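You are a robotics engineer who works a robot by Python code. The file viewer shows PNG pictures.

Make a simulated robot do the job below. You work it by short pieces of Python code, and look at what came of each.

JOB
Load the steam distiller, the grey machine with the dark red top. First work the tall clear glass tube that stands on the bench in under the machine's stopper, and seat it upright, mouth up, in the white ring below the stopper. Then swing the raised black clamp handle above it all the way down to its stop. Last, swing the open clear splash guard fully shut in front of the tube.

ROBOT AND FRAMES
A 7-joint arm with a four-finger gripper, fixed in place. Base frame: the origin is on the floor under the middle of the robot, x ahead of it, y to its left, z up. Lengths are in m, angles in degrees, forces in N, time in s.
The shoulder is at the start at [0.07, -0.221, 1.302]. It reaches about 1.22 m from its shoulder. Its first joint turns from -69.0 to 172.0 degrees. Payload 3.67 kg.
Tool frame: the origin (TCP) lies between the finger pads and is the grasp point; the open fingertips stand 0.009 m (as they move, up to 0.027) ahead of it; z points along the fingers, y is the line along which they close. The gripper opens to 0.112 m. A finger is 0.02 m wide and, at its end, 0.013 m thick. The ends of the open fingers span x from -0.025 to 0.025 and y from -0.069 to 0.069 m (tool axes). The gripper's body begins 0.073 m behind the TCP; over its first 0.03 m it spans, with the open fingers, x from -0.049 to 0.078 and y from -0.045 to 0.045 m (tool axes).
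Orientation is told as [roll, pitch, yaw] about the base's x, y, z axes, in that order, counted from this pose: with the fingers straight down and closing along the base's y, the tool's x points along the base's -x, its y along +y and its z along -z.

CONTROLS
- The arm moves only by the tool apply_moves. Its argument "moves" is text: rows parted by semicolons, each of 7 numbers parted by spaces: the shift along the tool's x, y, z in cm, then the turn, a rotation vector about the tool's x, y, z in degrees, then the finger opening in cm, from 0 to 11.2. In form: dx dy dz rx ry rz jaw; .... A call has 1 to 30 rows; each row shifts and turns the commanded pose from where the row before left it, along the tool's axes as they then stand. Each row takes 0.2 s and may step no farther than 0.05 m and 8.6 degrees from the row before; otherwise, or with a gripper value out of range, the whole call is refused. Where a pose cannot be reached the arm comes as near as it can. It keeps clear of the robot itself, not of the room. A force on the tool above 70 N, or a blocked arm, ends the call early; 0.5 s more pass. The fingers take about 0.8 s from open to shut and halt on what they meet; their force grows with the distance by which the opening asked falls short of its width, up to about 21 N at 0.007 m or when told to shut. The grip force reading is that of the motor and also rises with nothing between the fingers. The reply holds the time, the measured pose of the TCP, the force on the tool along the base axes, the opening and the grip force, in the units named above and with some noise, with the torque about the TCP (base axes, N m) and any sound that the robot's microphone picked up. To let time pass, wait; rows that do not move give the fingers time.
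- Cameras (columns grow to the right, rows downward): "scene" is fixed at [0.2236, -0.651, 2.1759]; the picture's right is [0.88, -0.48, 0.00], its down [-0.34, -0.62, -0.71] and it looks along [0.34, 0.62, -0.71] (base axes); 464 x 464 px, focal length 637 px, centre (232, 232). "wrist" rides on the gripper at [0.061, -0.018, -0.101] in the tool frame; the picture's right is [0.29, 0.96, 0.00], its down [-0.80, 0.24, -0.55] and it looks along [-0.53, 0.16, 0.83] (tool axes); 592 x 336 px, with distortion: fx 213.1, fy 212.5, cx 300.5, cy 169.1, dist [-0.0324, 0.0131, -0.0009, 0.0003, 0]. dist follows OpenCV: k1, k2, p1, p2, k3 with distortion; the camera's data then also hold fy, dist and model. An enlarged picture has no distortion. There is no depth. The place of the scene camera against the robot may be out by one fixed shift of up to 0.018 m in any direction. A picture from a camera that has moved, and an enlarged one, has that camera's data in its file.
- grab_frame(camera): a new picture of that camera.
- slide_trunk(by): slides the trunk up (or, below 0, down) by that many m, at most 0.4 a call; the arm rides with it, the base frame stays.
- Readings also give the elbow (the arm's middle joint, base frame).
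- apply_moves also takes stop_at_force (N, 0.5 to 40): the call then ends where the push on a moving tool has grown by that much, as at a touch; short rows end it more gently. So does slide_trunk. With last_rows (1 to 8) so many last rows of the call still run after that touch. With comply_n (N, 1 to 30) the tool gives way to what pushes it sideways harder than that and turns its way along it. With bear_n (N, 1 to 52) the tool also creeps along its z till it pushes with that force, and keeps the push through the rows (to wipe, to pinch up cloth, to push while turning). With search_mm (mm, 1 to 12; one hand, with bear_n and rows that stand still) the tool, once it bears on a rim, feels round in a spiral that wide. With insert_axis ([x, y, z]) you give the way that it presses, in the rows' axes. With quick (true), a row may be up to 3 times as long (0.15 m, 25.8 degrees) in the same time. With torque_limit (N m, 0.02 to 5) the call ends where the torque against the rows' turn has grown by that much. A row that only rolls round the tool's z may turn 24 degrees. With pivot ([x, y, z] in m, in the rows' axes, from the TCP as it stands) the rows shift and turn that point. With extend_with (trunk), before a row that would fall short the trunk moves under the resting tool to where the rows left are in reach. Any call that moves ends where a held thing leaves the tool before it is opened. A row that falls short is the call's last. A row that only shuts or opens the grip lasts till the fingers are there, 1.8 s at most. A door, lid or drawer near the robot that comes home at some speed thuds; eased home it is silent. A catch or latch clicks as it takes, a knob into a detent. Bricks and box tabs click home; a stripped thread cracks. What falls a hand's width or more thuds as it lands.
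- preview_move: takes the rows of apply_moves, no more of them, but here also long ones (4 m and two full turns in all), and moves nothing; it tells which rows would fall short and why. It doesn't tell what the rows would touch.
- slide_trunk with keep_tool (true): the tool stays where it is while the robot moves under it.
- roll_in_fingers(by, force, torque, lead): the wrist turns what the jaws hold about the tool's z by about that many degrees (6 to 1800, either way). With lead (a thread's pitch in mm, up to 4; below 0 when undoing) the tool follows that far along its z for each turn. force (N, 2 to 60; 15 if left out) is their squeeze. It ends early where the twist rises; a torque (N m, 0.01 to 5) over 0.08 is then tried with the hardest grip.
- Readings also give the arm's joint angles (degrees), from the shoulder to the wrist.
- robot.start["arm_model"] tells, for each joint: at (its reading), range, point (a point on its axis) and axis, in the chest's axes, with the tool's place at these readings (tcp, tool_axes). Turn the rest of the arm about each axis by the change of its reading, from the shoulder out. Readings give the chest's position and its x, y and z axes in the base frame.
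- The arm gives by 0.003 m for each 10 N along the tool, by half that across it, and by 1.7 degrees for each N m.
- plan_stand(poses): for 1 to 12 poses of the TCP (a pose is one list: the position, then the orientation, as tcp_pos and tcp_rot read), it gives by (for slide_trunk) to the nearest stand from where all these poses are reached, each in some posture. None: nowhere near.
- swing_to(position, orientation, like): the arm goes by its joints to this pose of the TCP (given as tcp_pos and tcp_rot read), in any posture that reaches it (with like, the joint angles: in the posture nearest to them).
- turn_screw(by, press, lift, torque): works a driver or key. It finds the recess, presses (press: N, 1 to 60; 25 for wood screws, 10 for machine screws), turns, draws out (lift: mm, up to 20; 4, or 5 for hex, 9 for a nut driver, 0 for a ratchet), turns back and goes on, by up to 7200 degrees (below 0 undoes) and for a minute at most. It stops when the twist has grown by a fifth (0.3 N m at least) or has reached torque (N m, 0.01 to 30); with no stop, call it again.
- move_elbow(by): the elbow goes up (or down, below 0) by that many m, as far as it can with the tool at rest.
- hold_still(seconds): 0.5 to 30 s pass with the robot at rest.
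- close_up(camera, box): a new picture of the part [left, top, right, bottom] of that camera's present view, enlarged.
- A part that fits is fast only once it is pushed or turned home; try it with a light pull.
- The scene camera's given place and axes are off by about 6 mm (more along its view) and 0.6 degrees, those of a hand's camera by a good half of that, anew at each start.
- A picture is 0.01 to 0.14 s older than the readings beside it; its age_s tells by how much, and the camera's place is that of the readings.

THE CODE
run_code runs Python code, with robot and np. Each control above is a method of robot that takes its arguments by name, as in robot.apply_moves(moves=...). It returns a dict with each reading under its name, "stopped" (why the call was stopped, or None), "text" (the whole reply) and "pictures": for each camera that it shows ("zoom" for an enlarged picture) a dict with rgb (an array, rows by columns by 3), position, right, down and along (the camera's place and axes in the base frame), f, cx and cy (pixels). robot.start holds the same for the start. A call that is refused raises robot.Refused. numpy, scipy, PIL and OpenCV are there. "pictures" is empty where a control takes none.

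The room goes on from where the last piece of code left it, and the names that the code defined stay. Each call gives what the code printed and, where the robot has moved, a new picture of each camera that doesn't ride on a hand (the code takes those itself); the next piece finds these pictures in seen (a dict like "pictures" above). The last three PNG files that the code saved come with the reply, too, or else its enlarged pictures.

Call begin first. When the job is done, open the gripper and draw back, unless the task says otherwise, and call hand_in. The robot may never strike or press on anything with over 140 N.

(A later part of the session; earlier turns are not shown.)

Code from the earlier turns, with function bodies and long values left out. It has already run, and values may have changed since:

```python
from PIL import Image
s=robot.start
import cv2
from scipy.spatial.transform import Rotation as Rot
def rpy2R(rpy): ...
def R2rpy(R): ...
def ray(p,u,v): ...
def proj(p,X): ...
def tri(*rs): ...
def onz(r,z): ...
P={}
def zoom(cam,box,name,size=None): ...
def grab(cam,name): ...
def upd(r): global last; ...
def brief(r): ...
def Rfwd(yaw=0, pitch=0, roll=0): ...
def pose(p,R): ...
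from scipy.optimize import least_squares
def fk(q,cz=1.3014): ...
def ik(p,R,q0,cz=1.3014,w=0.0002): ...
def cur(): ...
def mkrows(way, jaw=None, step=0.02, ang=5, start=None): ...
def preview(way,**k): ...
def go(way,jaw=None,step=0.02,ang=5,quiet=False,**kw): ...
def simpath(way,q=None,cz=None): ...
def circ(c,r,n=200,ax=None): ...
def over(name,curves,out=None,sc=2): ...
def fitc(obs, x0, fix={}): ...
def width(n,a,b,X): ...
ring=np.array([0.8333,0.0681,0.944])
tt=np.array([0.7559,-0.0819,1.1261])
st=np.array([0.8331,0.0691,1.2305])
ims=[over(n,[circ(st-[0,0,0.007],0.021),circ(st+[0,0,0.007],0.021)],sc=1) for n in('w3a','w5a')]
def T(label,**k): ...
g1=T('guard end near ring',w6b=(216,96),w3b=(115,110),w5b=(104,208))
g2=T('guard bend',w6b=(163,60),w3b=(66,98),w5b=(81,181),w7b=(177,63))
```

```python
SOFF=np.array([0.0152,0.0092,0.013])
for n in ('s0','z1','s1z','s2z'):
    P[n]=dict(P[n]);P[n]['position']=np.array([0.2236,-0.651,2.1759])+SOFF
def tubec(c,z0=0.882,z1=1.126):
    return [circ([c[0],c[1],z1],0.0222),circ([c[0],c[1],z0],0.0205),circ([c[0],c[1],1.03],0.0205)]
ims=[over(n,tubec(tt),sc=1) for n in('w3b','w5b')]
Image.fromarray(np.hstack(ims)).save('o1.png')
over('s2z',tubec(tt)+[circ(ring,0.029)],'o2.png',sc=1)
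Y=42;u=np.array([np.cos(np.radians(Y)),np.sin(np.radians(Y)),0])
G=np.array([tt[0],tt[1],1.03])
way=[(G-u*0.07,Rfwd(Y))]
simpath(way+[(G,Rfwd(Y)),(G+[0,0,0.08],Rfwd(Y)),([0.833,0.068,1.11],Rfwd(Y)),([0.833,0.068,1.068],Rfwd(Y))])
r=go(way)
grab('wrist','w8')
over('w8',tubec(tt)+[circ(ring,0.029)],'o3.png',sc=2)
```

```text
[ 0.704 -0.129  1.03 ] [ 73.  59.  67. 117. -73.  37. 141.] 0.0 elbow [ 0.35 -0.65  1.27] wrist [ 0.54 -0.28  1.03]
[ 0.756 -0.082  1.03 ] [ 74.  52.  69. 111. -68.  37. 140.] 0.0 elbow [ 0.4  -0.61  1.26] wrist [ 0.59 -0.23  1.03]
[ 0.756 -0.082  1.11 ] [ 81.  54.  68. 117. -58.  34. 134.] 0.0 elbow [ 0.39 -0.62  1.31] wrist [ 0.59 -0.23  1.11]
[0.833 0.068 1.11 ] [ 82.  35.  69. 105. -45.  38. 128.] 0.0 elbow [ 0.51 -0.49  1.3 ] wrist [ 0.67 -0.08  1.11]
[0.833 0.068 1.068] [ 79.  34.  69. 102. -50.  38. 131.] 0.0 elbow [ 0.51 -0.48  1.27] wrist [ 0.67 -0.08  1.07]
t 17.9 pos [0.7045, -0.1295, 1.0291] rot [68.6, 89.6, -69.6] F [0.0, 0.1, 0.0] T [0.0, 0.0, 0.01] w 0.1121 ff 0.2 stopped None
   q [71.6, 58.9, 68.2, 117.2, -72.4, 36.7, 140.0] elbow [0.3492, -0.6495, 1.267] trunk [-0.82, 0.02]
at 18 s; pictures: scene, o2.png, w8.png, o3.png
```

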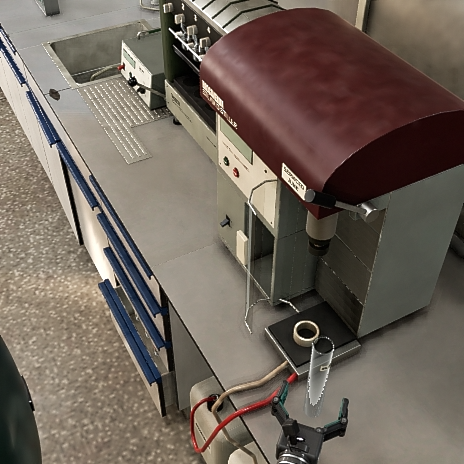

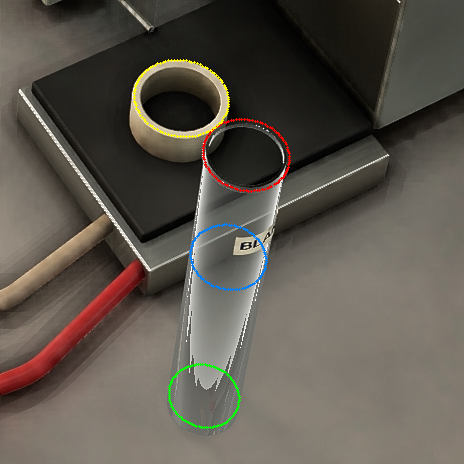

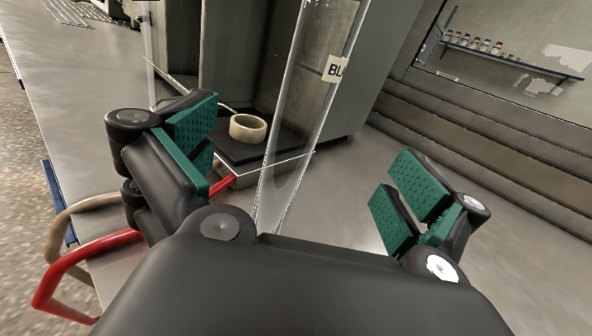

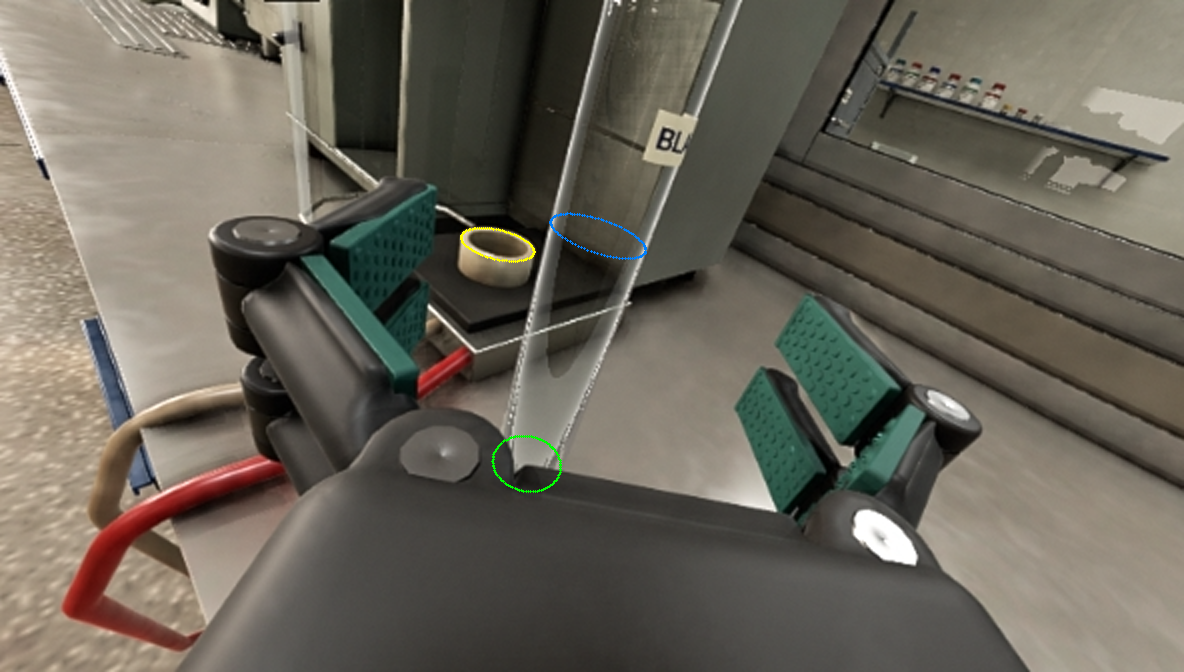

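```python
r=go([(G+u*0.002,Rfwd(Y))],step=0.012,stop_at_force=5)
r=upd(robot.apply_moves(moves='0 0 0 0 0 0 6'));brief(r);JAW=6
grab('wrist','w9')
over('w9',tubec(tt)+[circ(ring,0.029)],'o3.png',sc=2)
zoom('scene',[260,305,380,425],'s3z')
```

```text
t 21.2 pos [0.7582, -0.0801, 1.0298] rot [168.8, 89.8, 30.7] F [0.2, 0.4, -0.1] T [0.0, 0.0, 0.0] w 0.1121 ff 0.1 stopped None
   q [72.4, 51.5, 70.0, 111.5, -67.4, 36.4, 138.6] elbow [0.3996, -0.6064, 1.2529] trunk [-0.82, 0.02]
t 21.9 pos [0.7542, -0.0798, 1.0307] rot [-179.6, 89.6, 42.3] F [-0.8, -0.1, 1.2] T [0.01, 0.01, -0.03] w 0.0604 ff 0.1 stopped None
   q [72.4, 51.6, 70.0, 111.6, -67.4, 36.4, 138.6] elbow [0.4002, -0.6076, 1.2562] trunk [-0.82, 0.02]
s3z (464, 464) f 2464.7 c -108.3 -282.3
at 22 s; pictures: scene, w9.png, o3.png, s3z.png
```

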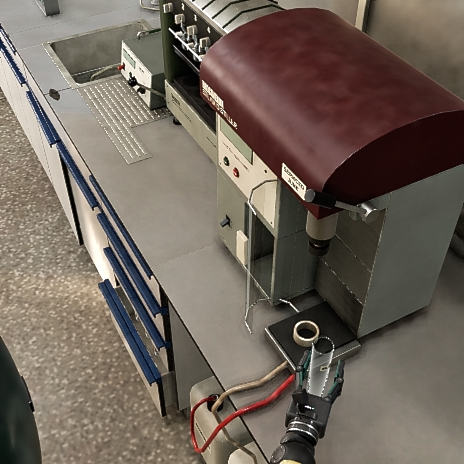

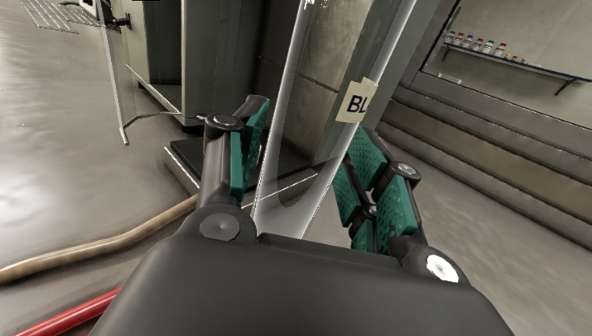

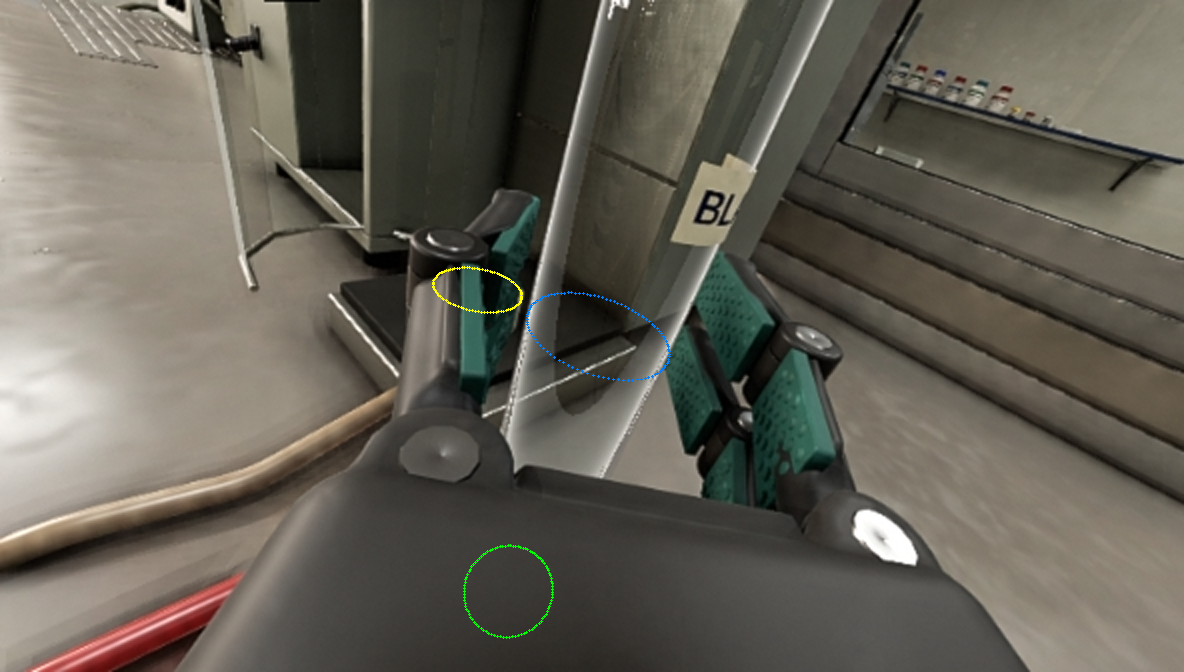

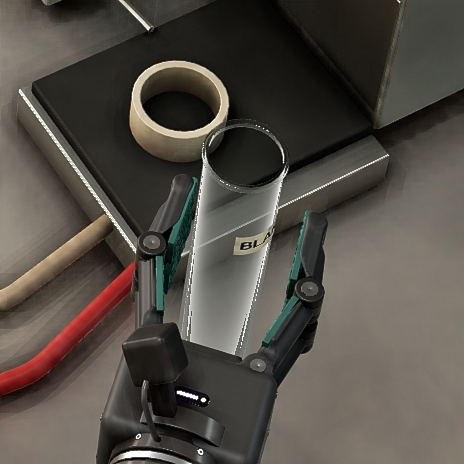

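```python
P['s3z']=dict(P['s3z']);P['s3z']['position']=np.array([0.2236,-0.651,2.1759])+SOFF
lft=np.array([-u[1],u[0],0])
a=onz(ray(P['s3z'],152,243),1.058);b=onz(ray(P['s3z'],309,290),1.058)
tp=onz(ray(P['s3z'],246,154),1.126)
print(a,b,'mid-tube along,left',((a+b)/2-tp)@u,((a+b)/2-tp)@lft,np.linalg.norm(a-b))
def totool(n):
    p=dict(P[n]);return p
p,R=cur()
for n,L,Rr in (('w9',(223,121),(406,170)),('w9',(220,227),(441,267))):
    o,dl=ray(P[n],*L);o,dr=ray(P[n],*Rr);o=R.T@(o-p);dl=R.T@dl;dr=R.T@dr
    for x in (0.025,0.028,0.031):
        print(n,x,'o',o,o+dl*(x-o[0])/dl[0],o+dr*(x-o[0])/dr[0])
ps=[]
for i in range(5):
    r=upd(robot.hold_still(seconds=0.5));ps.append(r['tcp_pos']);print(r['tcp_pos'],fk(r['joint angles'],r['chest position'][2])[0],r['chest position'],r['ft_force'])
print(np.mean(ps,0))
```

```text
[ 0.7127 -0.0689  1.058 ] [ 0.7693 -0.1329  1.058 ] mid-tube along,left -0.024088123935038785 -0.0040864985517435354 0.08542800935157469
w9 0.025 o [ 0.0607 -0.0152 -0.1003] [ 0.025  -0.0345 -0.025 ] [ 0.025   0.0431 -0.0243]
w9 0.028 o [ 0.0607 -0.0152 -0.1003] [ 0.028  -0.0329 -0.0313] [ 0.028   0.0382 -0.0307]
w9 0.031 o [ 0.0607 -0.0152 -0.1003] [ 0.031  -0.0313 -0.0376] [ 0.031   0.0333 -0.0371]
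w9 0.025 o [ 0.0607 -0.0152 -0.1003] [ 0.025 -0.021 -0.072] [ 0.025   0.0306 -0.0715]
w9 0.028 o [ 0.0607 -0.0152 -0.1003] [ 0.028  -0.0205 -0.0744] [ 0.028   0.0268 -0.0739]
w9 0.031 o [ 0.0607 -0.0152 -0.1003] [ 0.031  -0.02   -0.0768] [ 0.031   0.023  -0.0764]
[0.7542, -0.0798, 1.0307] [ 0.754  -0.0787  1.0314] [-0.0, -0.0007, 1.3732] [-0.1, 0.3, 0.5]
[0.7542, -0.0798, 1.0307] [ 0.754  -0.0787  1.0314] [-0.0, -0.0007, 1.3732] [1.0, -0.3, 0.9]
[0.7542, -0.0798, 1.0307] [ 0.754  -0.0787  1.0314] [-0.0, -0.0007, 1.3732] [1.4, -0.7, 1.0]
[0.7542, -0.0798, 1.0307] [ 0.754  -0.0787  1.0314] [-0.0, -0.0007, 1.3732] [-0.2, -0.7, 0.7]
[0.7542, -0.0798, 1.0307] [ 0.754  -0.0787  1.0314] [-0.0, -0.0007, 1.3732] [-0.9, 0.3, -0.4]
[ 0.7542 -0.0798  1.0307]
at 24 s; pictures: scene
```

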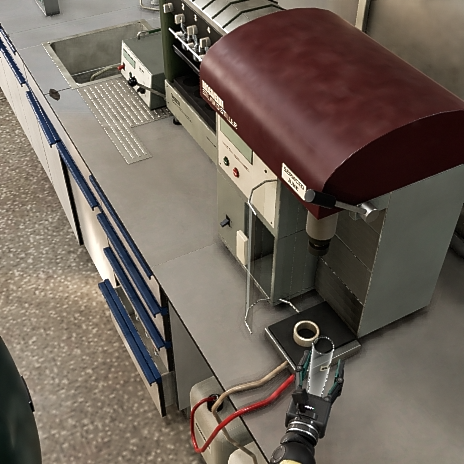

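```python
r=upd(robot.apply_moves(moves='0 -0.25 0.15 0 0 0 6; 0 0 0 0 0 0 6'));brief(r)
r=upd(robot.apply_moves(moves='0 0 0 0 0 0 5.2; 0 0 0 0 0 0 4.7'));brief(r)
zoom('scene',[275,325,365,415],'s4z')
grab('wrist','w10')
```

```text
t 25.1 pos [0.7553, -0.0773, 1.0315] rot [176.8, 89.7, 38.8] F [0.2, 0.1, -0.3] T [0.0, -0.02, -0.02] w 0.0604 ff 0.2 stopped None
   q [72.4, 51.3, 70.0, 111.6, -67.0, 36.6, 138.2] elbow [0.4019, -0.6083, 1.2527] trunk [-0.82, 0.02]
t 26.2 pos [0.7557, -0.0775, 1.0317] rot [-171.6, 89.6, 50.4] F [0.8, -0.5, 0.1] T [0.0, -0.02, -0.03] w 0.0474 ff 0.0 stopped None
   q [72.4, 51.3, 70.0, 111.6, -67.1, 36.6, 138.4] elbow [0.4019, -0.6083, 1.2527] trunk [-0.82, 0.02]
s4z (464, 464) f 3286.2 c -221.7 -479.5
at 26 s; pictures: scene, s4z.png, w10.png
```

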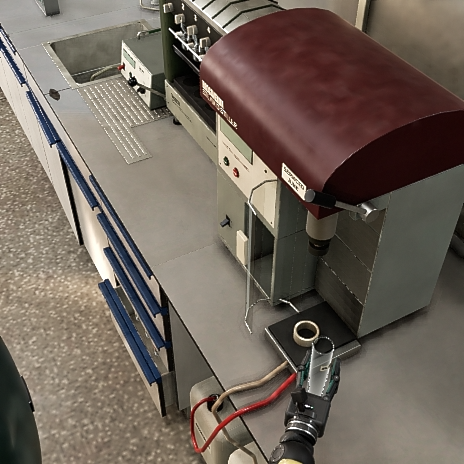

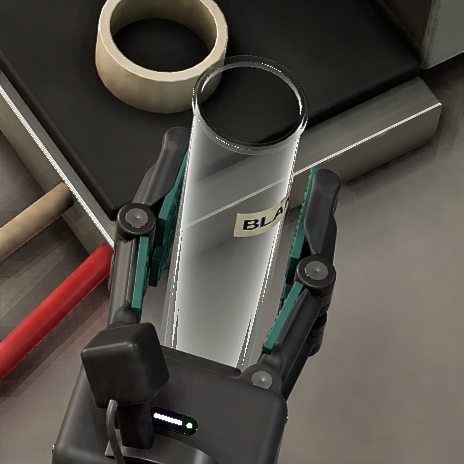

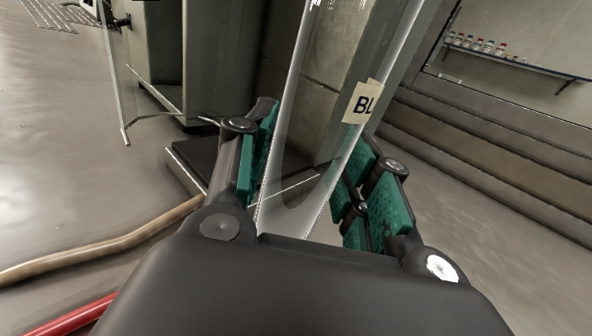

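```python
r=upd(robot.apply_moves(moves='0 0 0 0 0 0 4.2; 0 0 0 0 0 0 3.7; 0 0 0 0 0 0 3.0;0 0 0 0 0 0 3.0;0 0 0 0 0 0 3.0'));brief(r);JAW=3.0
zoom('scene',[275,325,365,415],'s5z')
grab('wrist','w11')
pg,Rg=cur()
```

```text
t 28.0 pos [0.7556, -0.0775, 1.0313] rot [-166.8, 89.9, 55.1] F [0.3, -0.6, 1.6] T [0.0, -0.03, 0.01] w 0.0376 ff 20.6 stopped None
   q [72.6, 51.3, 69.9, 111.6, -66.7, 36.4, 138.1] elbow [0.4027, -0.6074, 1.255] trunk [-0.82, 0.02]
s5z (464, 464) f 3286.2 c -221.7 -479.5
at 28 s; pictures: scene, s5z.png, w11.png
```

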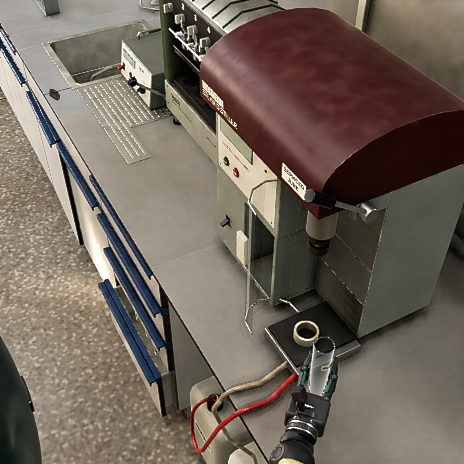

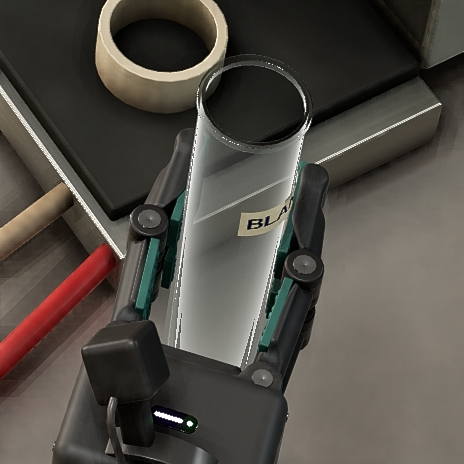

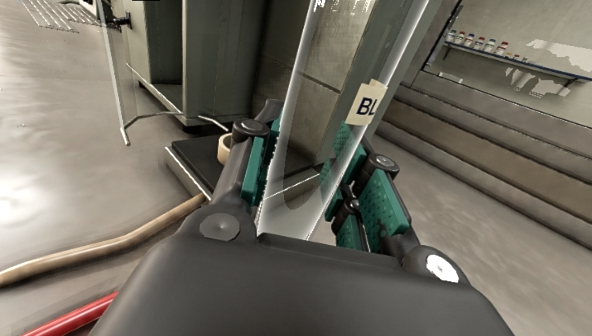

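```python
r=go([(pg+[0,0,0.078],Rfwd(Y))],step=0.012)
zoom('scene',[270,290,380,400],'s6z')
tgt=np.array([0.833,0.0685,pg[2]+0.079])
r=go([(tgt-u*0.08,Rfwd(Y))],step=0.012)
grab('wrist','w12')
zoom('scene',[240,220,400,380],'s7z')
```

```text
t 29.8 pos [0.756, -0.079, 1.1082] rot [-143.9, 90.0, 78.0] F [-0.3, -0.7, -1.0] T [0.02, -0.02, -0.02] w 0.0376 ff 20.3 stopped None
   q [79.5, 54.1, 69.8, 117.2, -57.2, 33.8, 132.6] elbow [0.3961, -0.6188, 1.2968] trunk [-0.82, 0.02]
s6z (464, 464) f 2688.7 c -160.3 -244.7
t 31.8 pos [0.7734, 0.0166, 1.1112] rot [-148.7, 89.8, 73.2] F [0.2, 0.0, -1.3] T [0.0, 0.03, 0.01] w 0.0376 ff 20.1 stopped None
   q [80.0, 43.3, 70.2, 114.2, -46.8, 39.0, 124.7] elbow [0.4641, -0.5525, 1.293] trunk [-0.82, 0.02]
s7z (464, 464) f 1848.5 c -23.2 34.8
at 32 s; pictures: scene, s6z.png, w12.png, s7z.png
```

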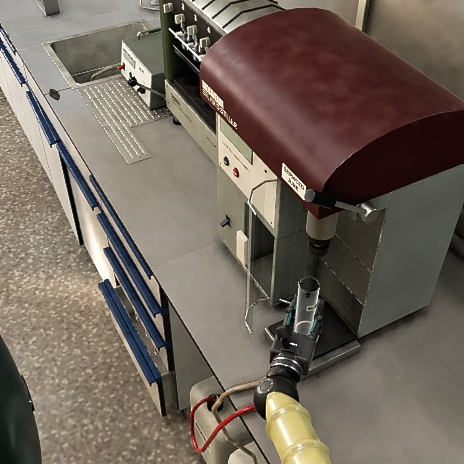

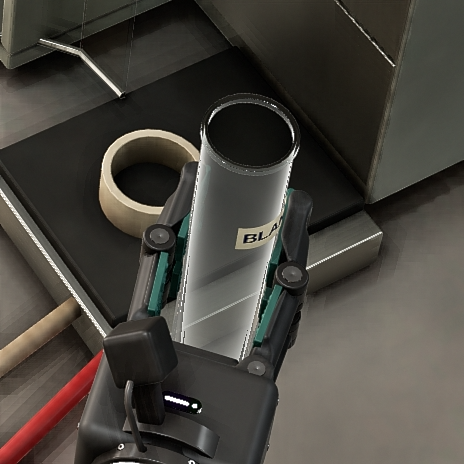

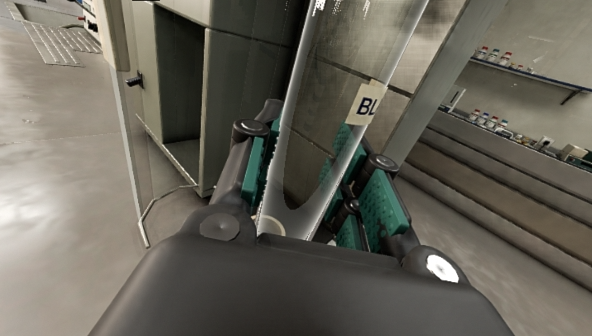

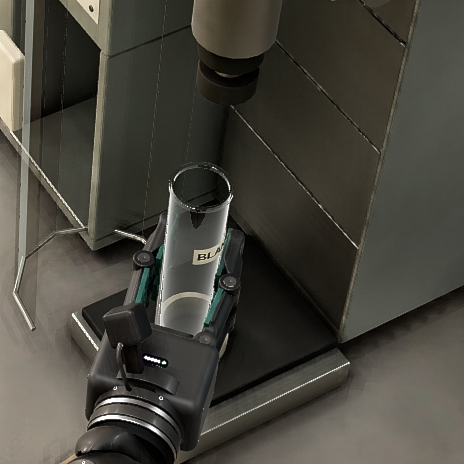

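```python
zoom('wrist',[240,0,440,113],'w12a')
zoom('wrist',[220,140,400,242],'w12b')
p,R=cur()
shift=p-pg
def sil(n,c,r,z0,z1,c1=None):
    o=P[n]['position'];c=np.array(c[:2]);d=c-o[:2];L=np.linalg.norm(d);d/=L;nn=np.array([-d[1],d[0]])
    out=[]
    for sg in (1,-1):
        q=c-d*r*r/L+sg*nn*r*np.sqrt(1-(r/L)**2)
        out.append(np.array([[q[0],q[1],z] for z in np.linspace(z0,z1,160)]))
    return out
c=tt+shift-lft*0.0017
print(c,p)
ims=[over(n,sil(n,c,0.0205,0.96,1.205)+[circ(ring,0.029),circ(ring,0.0238)],sc=2) for n in('w12a','w12b')]
Image.fromarray(np.vstack(ims)).save('o1.png')
```

```text
w12a (592, 335) f 614.6 c 179.8 497.2
w12b (592, 335) f 690.7 c 264.7 94.8
[0.7748 0.0109 1.206 ] [0.7734 0.0166 1.1112]
at 32 s; pictures: w12a.png, w12b.png, o1.png
```

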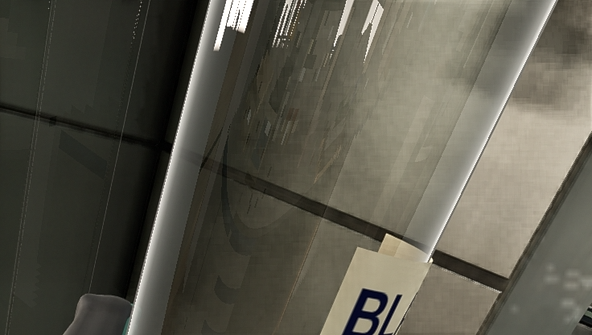

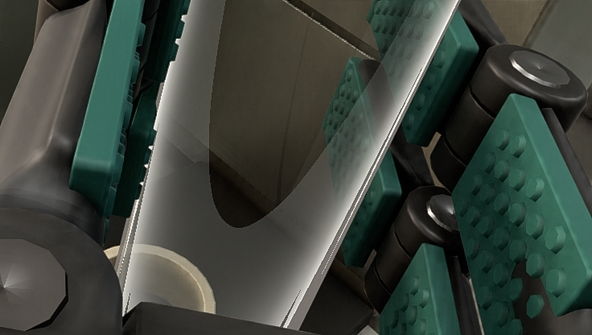

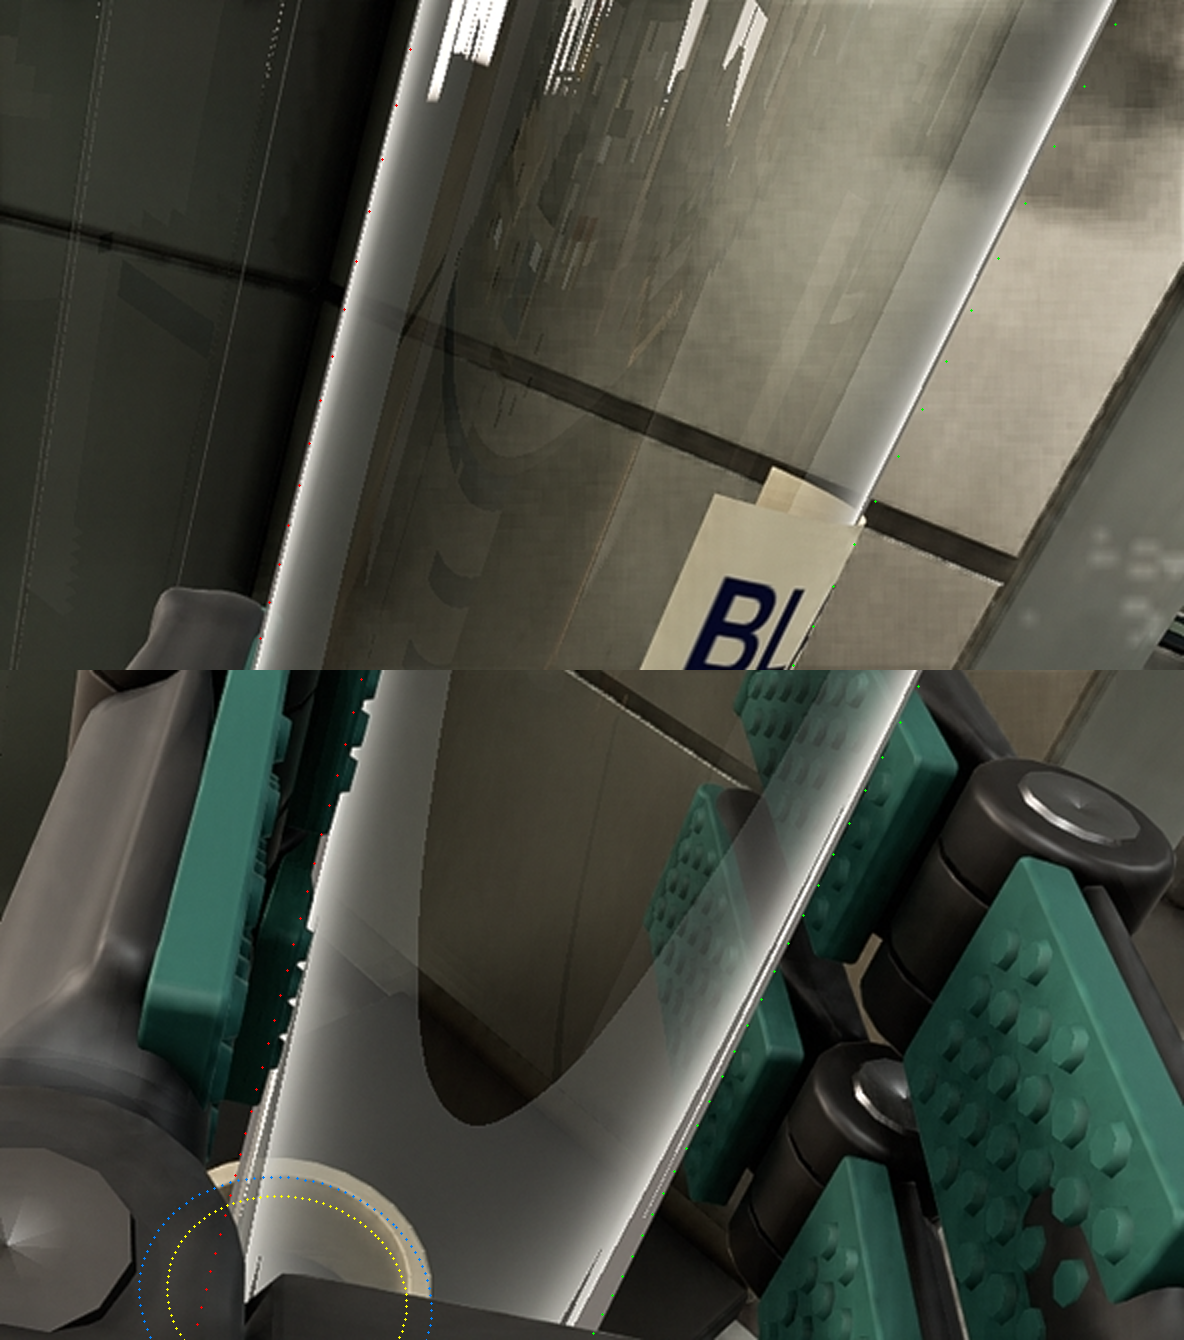

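```python
# tool pose of each picture from the camera pose (fixed given mount)
p,R=cur()
def camR(q): return np.stack([q['right'],q['down'],q['along']],1)
mp=R.T@(P['w12']['position']-p);mR=R.T@camR(P['w12']);print(mp,mR.T)
mp1=rpy2R(s['tcp_rot']).T@(P['w1']['position']-np.array(s['tcp_pos']));print(mp1)
def corr(q,dp,dr):
    q=dict(q);C=camR(q);Rt=C@mR.T
    C2=Rt@Rot.from_rotvec(dr).as_matrix()@mR
    q['position']=np.array(q['position'])+Rt@dp;q['right'],q['down'],q['along']=C2.T
    return q
def show(items,out,sz=300):
    # crops round given pixels, enlarged, with a cross
    tiles=[]
    for n,(a,b),h in items:
        im=P[n]['rgb'];M=np.array([[sz/(2*h),0,sz/2-a*sz/(2*h)],[0,sz/(2*h),sz/2-b*sz/(2*h)]])
        t=cv2.warpAffine(im,M,(sz,sz),flags=cv2.INTER_CUBIC)
        cv2.drawMarker(t,(sz//2,sz//2),(0,255,255),cv2.MARKER_CROSS,14,1);cv2.putText(t,'%s %g,%g h%g'%(n,a,b,h),(3,14),0,0.45,(255,255,0),1)
        tiles.append(t)
    while len(tiles)%4: tiles.append(np.zeros((sz,sz,3),np.uint8))
    Image.fromarray(np.vstack([np.hstack(tiles[i:i+4]) for i in range(0,len(tiles),4)])).save(out)
show([('w1z',(196,117),25),('w3b',(191,139),50),('w6b',(259,142),75),('w7b',(300,131),100),('w8',(248.5,121.5),25),('w3a',(269,264),60),('w4a',(229.5,274),50),('w5a',(153,233),50),('w1z',(345,232),15),('w3c',(19,53),30),('w4',(97,74),15),('w5',(185,53),15)],'o1.png')
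```

```text
[ 0.0602 -0.0167 -0.1025] [[ 0.2877  0.9577 -0.0012]
 [-0.7965  0.2387 -0.5554]
 [-0.5317  0.1607  0.8316]]
[ 0.0595 -0.0213 -0.1006]
at 32 s; pictures: o1.png
```

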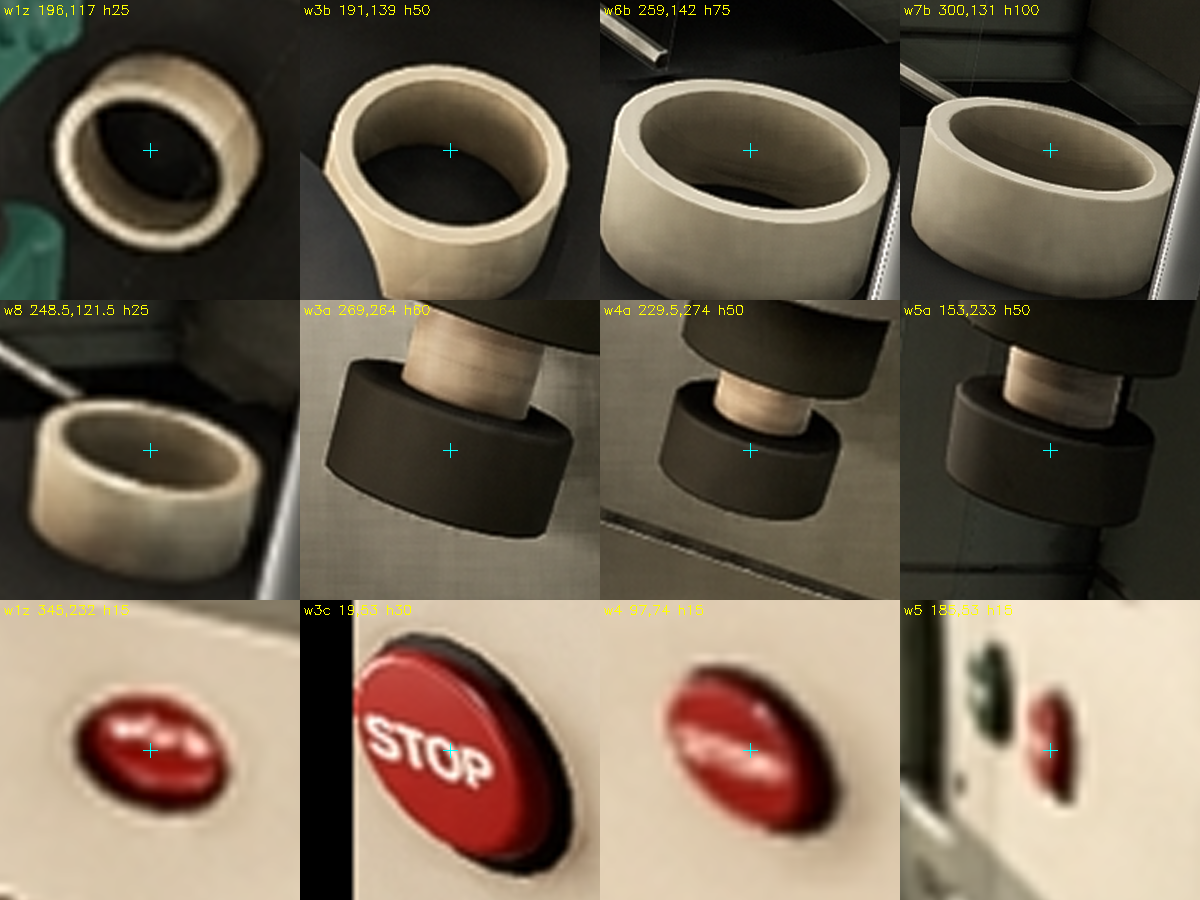

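```python
MP=np.array([0.061,-0.018,-0.101])
def camtool(q):
    Rt=camR(q)@mR.T;return np.array(q['position'])-Rt@MP,Rt
for n in ('w1','w3','w4','w5','w6','w7','w8','w9','w10','w11','w12','w12a'):
    a,B=camtool(P[n]);print(n,a,B[:,2],B[:,1])
obs={'ring':[('w1z',(194.2,119.6)),('w3b',(190.2,140)),('w6b',(260,142.5)),('w7b',(300,130.5)),('w8',(248.5,120.8))],
'st':[('w3a',(269,263.5)),('w4a',(229.5,274)),('w5a',(153.3,233.3))],
'btn':[('w1z',(345.5,232.2)),('w3c',(15,54)),('w4',(95.8,74.3)),('w5',(184.5,52.8))],
'g1':[('w6b',(216,96)),('w3b',(115,110)),('w5b',(104,208))],
'g2':[('w6b',(163,60)),('w3b',(66,98)),('w5b',(81,181)),('w7b',(177,63))],
'pc':[('w6b',(502,213)),('w5b',(258,282)),('w3b',(279,97))]}
ringedge=[('w12b',[(104,250),(140,244),(175,252),(200,270),(213,292),(215,312)])]
keys=list(obs)
X0=[tri(*[ray(P[n],*uv) for n,uv in obs[k]])[0] for k in keys]
def res(x,pr=False):
    dp,dr=x[:3],x[3:6];out=[]
    for i,k in enumerate(keys):
        X=x[6+3*i:9+3*i]
        for n,uv in obs[k]:
            o,d=ray(corr(P[n],dp,dr),*uv);v=X-o;e=(v-d*(v@d));sg=0.0008+0.0015*np.linalg.norm(v)
            out+=list(e/sg)
            if pr: print(k,n,(e*1000).round(1))
    for n,pts in ringedge:
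        for uv in pts:
            q=onz(ray(corr(P[n],dp,dr),*uv),x[8]);e=np.linalg.norm(q[:2]-x[6:8])-0.029;out.append(e/0.002)
            if pr: print('edge',round(e*1000,1))
    # tube in hand is centred at y=0: edges in w12a,w12b
    for n,L,Rr in (('w12a',(209,0),(557,0)),('w12b',(128,215),(300,329)),('w12b',(176,40),(459,0))):
        q=corr(P[n],dp,dr);tp,Rt=camtool(P[n])
        o,dl=ray(q,*L);o,dr_=ray(q,*Rr);o=Rt.T@(o-tp);dl=(Rt.T@dl)[1:];dr_=(Rt.T@dr_)[1:]
        al=np.arctan2(dl[0],dl[1]);ar=np.arctan2(dr_[0],dr_[1]);D=0.0204/np.sin((ar-al)/2)
        c=o[1:]+D*np.array([np.sin((al+ar)/2),np.cos((al+ar)/2)]);out.append(c[0]/0.001)
        if pr: print('tube in hand y,z',c)
    out+=list(dp/0.003)+list(dr/np.radians(0.35))
    return np.array(out)
sol=least_squares(res,np.r_[np.zeros(6),np.ravel(X0)],x_scale=0.001)
x=sol.x;print('dp',x[:3],'dr',np.degrees(x[3:6]));print(dict(zip(keys,x[6:].reshape(-1,3))));res(x,True);
```

```text
w1 [0.4415 0.3071 1.6438] [-0.0008  0.0005 -1.    ] [0.0013 1.     0.0006]
w3 [0.6012 0.0396 1.2287] [0.9902 0.1389 0.0034] [ 0.1387 -0.9902  0.0043]
w4 [0.6025 0.0395 1.2988] [0.9903 0.1392 0.0036] [ 0.1392 -0.9903  0.0011]
w5 [ 0.7192 -0.1487  1.2697] [0.6399 0.7685 0.0039] [ 0.7685 -0.6399 -0.0051]
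w6 [ 0.6292 -0.2028  1.1293] [ 0.7042  0.71   -0.0003] [ 0.7099 -0.7043 -0.0012]
w7 [ 0.6311 -0.2001  1.0327] [0.7055 0.7086 0.0007] [ 0.7086 -0.7056 -0.0021]
w8 [ 0.7045 -0.1296  1.0287] [0.7428 0.6695 0.0005] [ 0.6693 -0.743   0.007 ]
w9 [ 0.7565 -0.0812  1.0306] [0.7424 0.6698 0.0086] [ 0.6697 -0.7425  0.0001]
w10 [ 0.7556 -0.0787  1.0308] [0.7435 0.6688 0.0084] [ 0.6686 -0.7436 -0.0005]
w11 [ 0.7553 -0.0778  1.0306] [0.7432 0.6691 0.0021] [ 0.669  -0.7433  0.0009]
w12 [0.7732 0.0147 1.1104] [0.7442 0.6679 0.0029] [ 0.6678 -0.7444 -0.0018]
w12a [0.7732 0.0147 1.1104] [0.7442 0.6679 0.0029] [ 0.6678 -0.7444 -0.0018]
dp [ 0.0015 -0.0036 -0.0047] dr [0.013  0.1458 0.3944]
{'ring': array([0.8312, 0.0744, 0.944 ]), 'st': array([0.8301, 0.073 , 1.232 ]), 'btn': array([0.8095, 0.3889, 1.2133]), 'g1': array([0.8544, 0.1405, 0.9265]), 'g2': array([0.8495, 0.1793, 0.9271]), 'pc': array([0.9378, 0.015 , 0.9197])}
ring w1z [ 0.3 -0.   0.2]
ring w3b [0.6 0.3 0.6]
ring w6b [0.3 0.7 1.3]
ring w7b [ 0.8 -0.6  0.3]
ring w8 [ 0.1 -0.4 -0.5]
st w3a [ 0.1 -0.1  0.8]
st w4a [-0.2  0.3 -0.5]
st w5a [ 0.1 -0.1 -0.3]
btn w1z [-0.5 -0.  -0.4]
btn w3c [ 0.5 -0.1  1.7]
btn w4 [-1.1  0.3 -1.6]
btn w5 [ 1.2 -0.3  0.2]
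g1 w6b [-0.7  0.8  0.5]
g1 w3b [0.4 0.5 0.5]
g1 w5b [ 0.2 -1.3 -1.1]
g2 w6b [-0.1  0.8  1.3]
g2 w3b [0.  0.7 0.3]
g2 w5b [-0.7 -1.1 -1.4]
g2 w7b [ 0.7 -0.5 -0.2]
pc w6b [0.  0.8 0.8]
pc w5b [ 0.3 -1.2 -0.5]
pc w3b [-0.3  0.4 -0.4]
edge 0.5
edge 0.3
edge 0.8
edge 1.0
edge 1.0
edge 0.8
tube in hand y,z [-0.0002 -0.0053]
tube in hand y,z [-0.0002 -0.0067]
tube in hand y,z [ 0.0005 -0.0035]
at 32 s; pictures: none, as the robot has not moved
```

```python
DP,DR=x[:3].copy(),x[3:6].copy()
ring=x[6:9].copy();st=x[9:12].copy()
def C(n): return corr(P[n],DP,DR)
def rel(d,jaw=None,n=1,**kw):
    # relative shift in base axes
    p,R=cur();dd=R.T@np.array(d)*100/n
    jaw=JAW if jaw is None else jaw
    r=upd(robot.apply_moves(moves=';'.join(['%.4f %.4f %.4f 0 0 0 %.2f'%(*dd,jaw)]*n),**kw));brief(r);return r
now=np.array([0.7733,0.0156,1.1108])
tgt=np.array([0.8307,0.0738,1.1108])+u*0.005
r=rel(tgt-now,n=9,stop_at_force=3)
grab('wrist','w13');print(camtool(P['w13'])[0],tgt)
zoom('scene',[275,215,365,305],'s8z')
zoom('scene',[255,270,375,390],'s9z')
```

```text
t 35.6 pos [0.8338, 0.0787, 1.1112] rot [-148.9, 89.8, 73.0] F [0.9, 0.0, -2.4] T [-0.01, -0.02, -0.02] w 0.0376 ff 20.1 stopped None
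   q [80.3, 34.6, 71.9, 104.4, -44.1, 37.4, 125.6] elbow [0.5108, -0.487, 1.2845] trunk [-0.82, 0.02]
[0.8327 0.0774 1.1094] [0.8344 0.0771 1.1108]
s8z (464, 464) f 3286.2 c -221.7 87.6
s9z (464, 464) f 2464.7 c -88.9 -146.9
at 36 s; pictures: scene, w13.png, s8z.png, s9z.png
```

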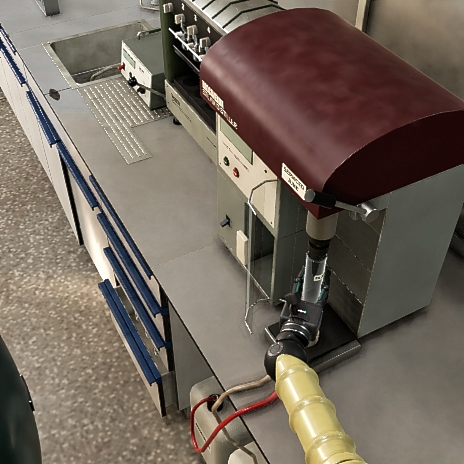

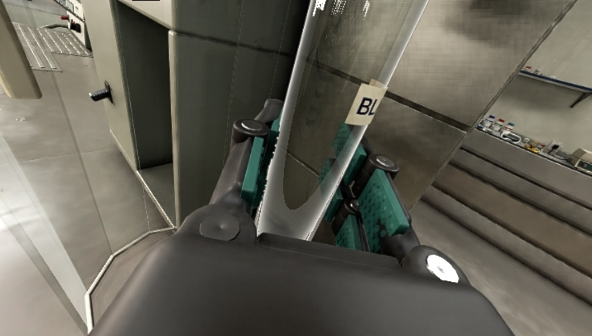

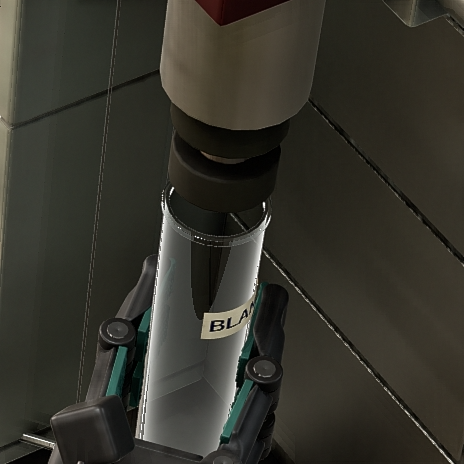

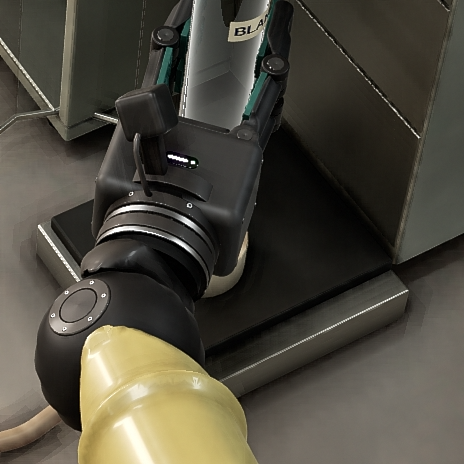

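```python
r=rel([0,0,-0.034],n=12,stop_at_force=3)
print(r['text'])
zoom('scene',[255,270,375,390],'s9z')
```

```text
t 38.5 pos [0.8344, 0.0792, 1.0761] rot [-158.6, 89.6, 63.4] F [0.1, 0.0, -1.2] T [0.03, -0.08, -0.01] w 0.0376 ff 20.8 stopped None
   q [77.1, 33.9, 72.2, 102.2, -48.3, 37.6, 127.6] elbow [0.5075, -0.4811, 1.2631] trunk [-0.82, 0.02]
t: 38.5
tcp_pos: [0.8344, 0.0792, 1.0761]
tcp_rot: [-158.6, 89.6, 63.4]
ft_force: [0.1, 0.0, -1.2]
ft_torque: [0.03, -0.08, -0.01]
width: 0.0376
finger_force: 20.8
joint angles: [77.1, 33.9, 72.2, 102.2, -48.3, 37.6, 127.6]
elbow: [0.5075, -0.4811, 1.2631]
joints allow a turn about the tool's z of: [180.0, -360.0]
trunk travel left (down, up): [-0.82, 0.02]
chest position: [-0.0003, 0.001, 1.3733]
chest axes: [[1.0, 0.0, -0.0004], [0.0, 1.0, 0.0004], [0.0004, -0.0004, 1.0]]
s9z (464, 464) f 2464.7 c -88.9 -146.9
at 39 s; pictures: scene, s9z.png
```

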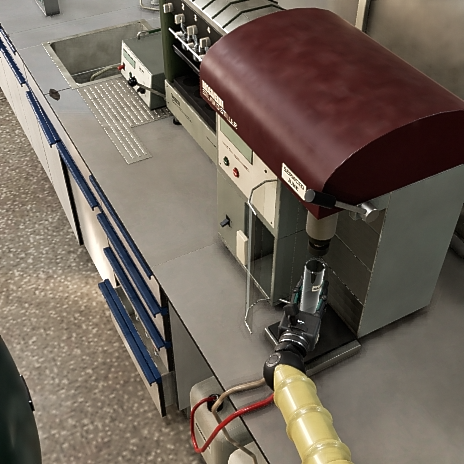

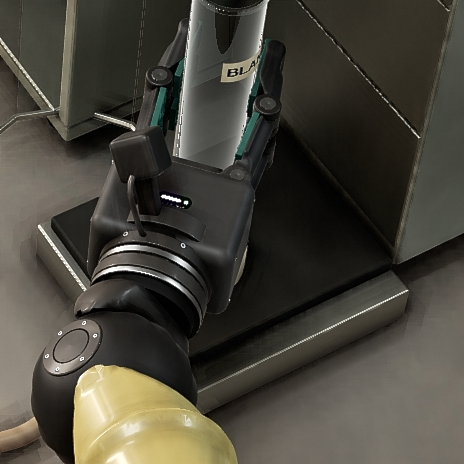

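```python
r=rel([0,0,-0.016],n=16,stop_at_force=3)
r=upd(robot.hold_still(seconds=1));brief(r)
grab('wrist','w14');print(camtool(P['w14'])[0])
```

```text
t 40.8 pos [0.8339, 0.0793, 1.0704] rot [177.1, 89.7, 38.9] F [0.8, 1.0, 1.7] T [-0.04, -0.11, -0.01] w 0.0376 ff 20.8 stopped stopped in row 9: the force on the tool changed by as much as was asked; the commanded pose now lies on the row's line, as far along as the tool got
   q [76.6, 33.7, 72.2, 101.8, -49.1, 37.7, 128.0] elbow [0.5089, -0.4798, 1.2568] trunk [-0.821, 0.019]
t 41.8 pos [0.8339, 0.0794, 1.0704] rot [172.6, 89.7, 34.5] F [0.9, 0.2, 2.1] T [0.02, -0.13, -0.04] w 0.0376 ff 21.1 stopped None
   q [76.6, 33.7, 72.2, 101.8, -49.1, 37.7, 128.0] elbow [0.5089, -0.4798, 1.2568] trunk [-0.821, 0.019]
[0.8328 0.0778 1.0713]
at 42 s; pictures: scene, w14.png
```

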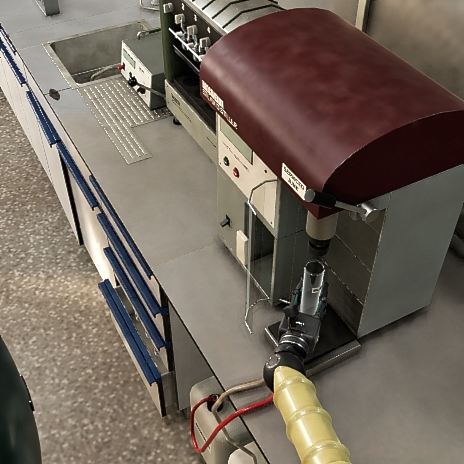

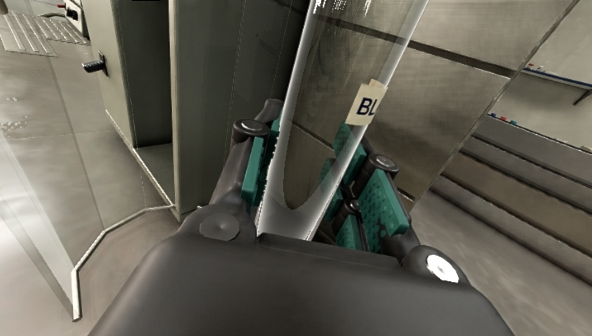

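```python
r=upd(robot.apply_moves(moves='0 0 0 0 0 0 3.6; 0 0 0 0 0 0 4.2; 0 0 0 0 0 0 5; 0 0 0 0 0 0 6; 0 0 0 0 0 0 7;0 0 0 0 0 0 7'));brief(r);JAW=7
r=rel(-u*0.05,n=6,stop_at_force=4)
r=rel(-u*0.08,n=5)
grab('wrist','w15')
zoom('scene',[255,230,385,360],'s10z')
zoom('wrist',[200,120,400,233],'w15a')
```

```text
t 43.5 pos [0.8319, 0.0772, 1.069] rot [-100.1, 89.7, 122.1] F [0.0, -1.0, 0.1] T [-0.01, -0.02, 0.0] w 0.0704 ff 0.0 stopped None
   q [76.6, 33.9, 72.2, 101.8, -49.3, 37.0, 128.5] elbow [0.5043, -0.4832, 1.2569] trunk [-0.821, 0.019]
t 45.9 pos [0.7945, 0.0461, 1.0692] rot [-100.5, 89.6, 121.9] F [0.3, -0.5, 0.5] T [-0.01, 0.04, -0.03] w 0.0704 ff 0.1 stopped None
   q [76.3, 38.6, 71.1, 107.7, -50.4, 38.6, 127.3] elbow [0.4814, -0.52, 1.2578] trunk [-0.821, 0.019]
t 47.4 pos [0.7374, -0.007, 1.069] rot [-94.2, 89.7, 128.3] F [-0.3, -0.1, -0.9] T [0.0, -0.01, 0.0] w 0.0704 ff 0.1 stopped None
   q [75.7, 46.4, 69.4, 116.3, -53.3, 40.1, 126.5] elbow [0.4398, -0.5744, 1.2646] trunk [-0.821, 0.019]
s10z (464, 464) f 2275.1 c -82.1 7.1
w15a (592, 335) f 623.5 c 297.5 144.8
at 47 s; pictures: scene, w15.png, s10z.png, w15a.png
```

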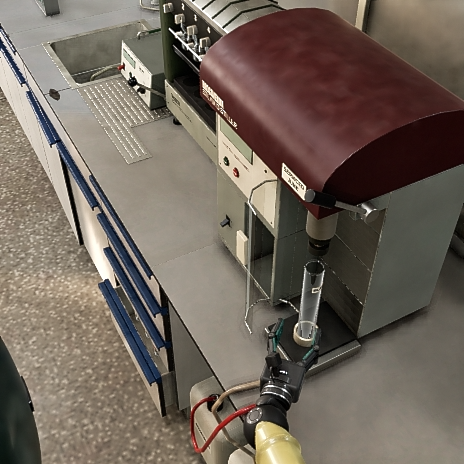

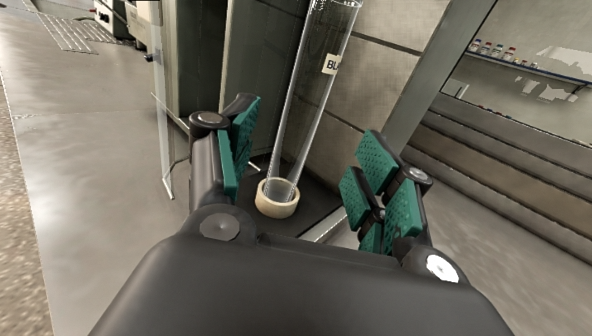

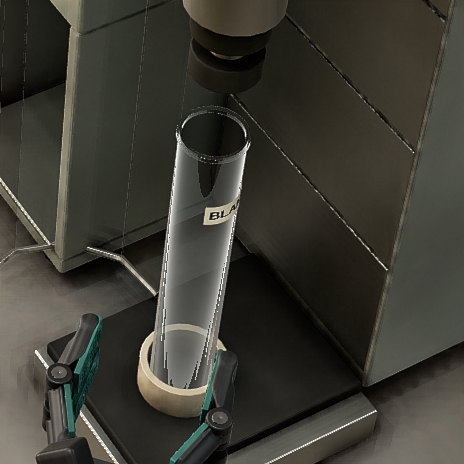

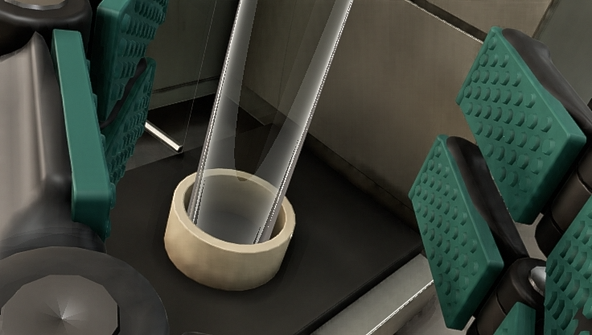

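```python
JAW=11.2
way=[([0.69,-0.10,1.10],Rfwd(45)),([0.68,-0.17,1.25],Rfwd(50)),([0.68,-0.2,1.44],Rfwd(55))]
simpath(way);preview(way)
r=go(way[:1],jaw=7)
r=go(way[1:],step=0.03)
grab('wrist','w16')
```

```text
[ 0.69 -0.1   1.1 ] [ 77.  60.  69. 123. -65.  32. 135.] 0.0 elbow [ 0.35 -0.65  1.3 ] wrist [ 0.53 -0.26  1.1 ]
[ 0.68 -0.17  1.25] [ 85.  74.  79. 129. -72.  13. 151.] 0.0 elbow [ 0.25 -0.71  1.35] wrist [ 0.54 -0.34  1.25]
[ 0.68 -0.2   1.44] [ 87.  77. 102. 127. -50.  -9. 146.] 0.0 elbow [ 0.22 -0.72  1.37] wrist [ 0.55 -0.38  1.44]
every row is in reach
t 49.0 pos [0.6874, -0.1019, 1.1005] rot [52.0, 89.9, -83.4] F [-0.1, 0.4, 0.3] T [-0.02, 0.0, -0.03] w 0.0704 ff 0.0 stopped None
   q [77.4, 60.3, 68.7, 124.0, -63.3, 33.2, 133.6] elbow [0.3459, -0.6544, 1.2976] trunk [-0.821, 0.019]
t 52.6 pos [0.6813, -0.2016, 1.4399] rot [100.6, 89.9, -24.4] F [-0.4, -0.4, -0.3] T [0.0, 0.04, 0.02] w 0.112 ff 0.2 stopped None
   q [80.0, 76.7, 110.9, 126.7, -59.9, -11.4, 155.0] elbow [0.2222, -0.7211, 1.3517] trunk [-0.821, 0.019]
at 53 s; pictures: scene, w16.png
```

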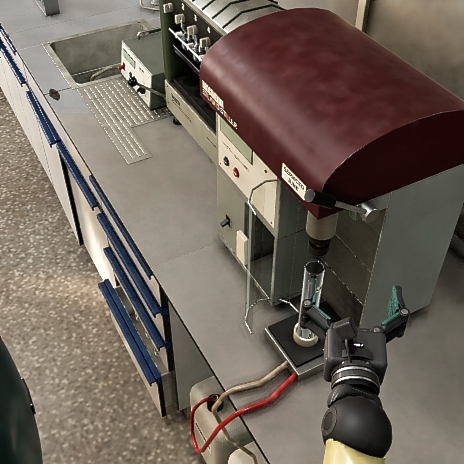

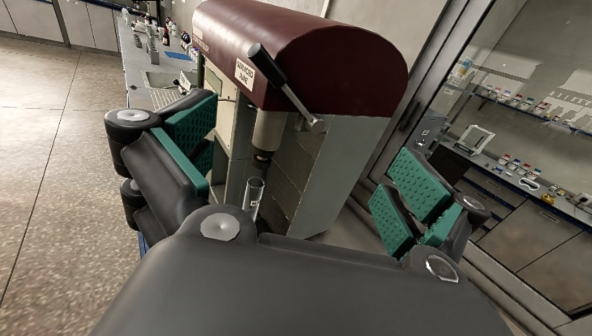

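```python
zoom('wrist',[200,30,400,143],'w16a')
way=[([0.77,-0.22,1.44],Rfwd(75))]
simpath(way);preview(way)
r=go(way)
grab('wrist','w17')
zoom('wrist',[190,20,410,145],'w17a')
```

```text
w16a (592, 335) f 618.1 c 297.6 410.4
[ 0.77 -0.22  1.44] [ 65.  62. 131. 103. -31. -44. 121.] 0.0 elbow [ 0.32 -0.67  1.28] wrist [ 0.71 -0.43  1.44]
every row is in reach
t 54.9 pos [0.7705, -0.2163, 1.442] rot [65.6, 89.9, -39.3] F [0.8, -0.3, 0.1] T [0.0, -0.01, -0.02] w 0.112 ff 0.0 stopped None
   q [69.4, 63.2, 124.7, 103.3, -26.5, -41.9, 117.0] elbow [0.3223, -0.6712, 1.2998] trunk [-0.82, 0.02]
w17a (592, 335) f 558.3 c 297.4 397.8
at 55 s; pictures: scene, w16a.png, w17.png, w17a.png
```

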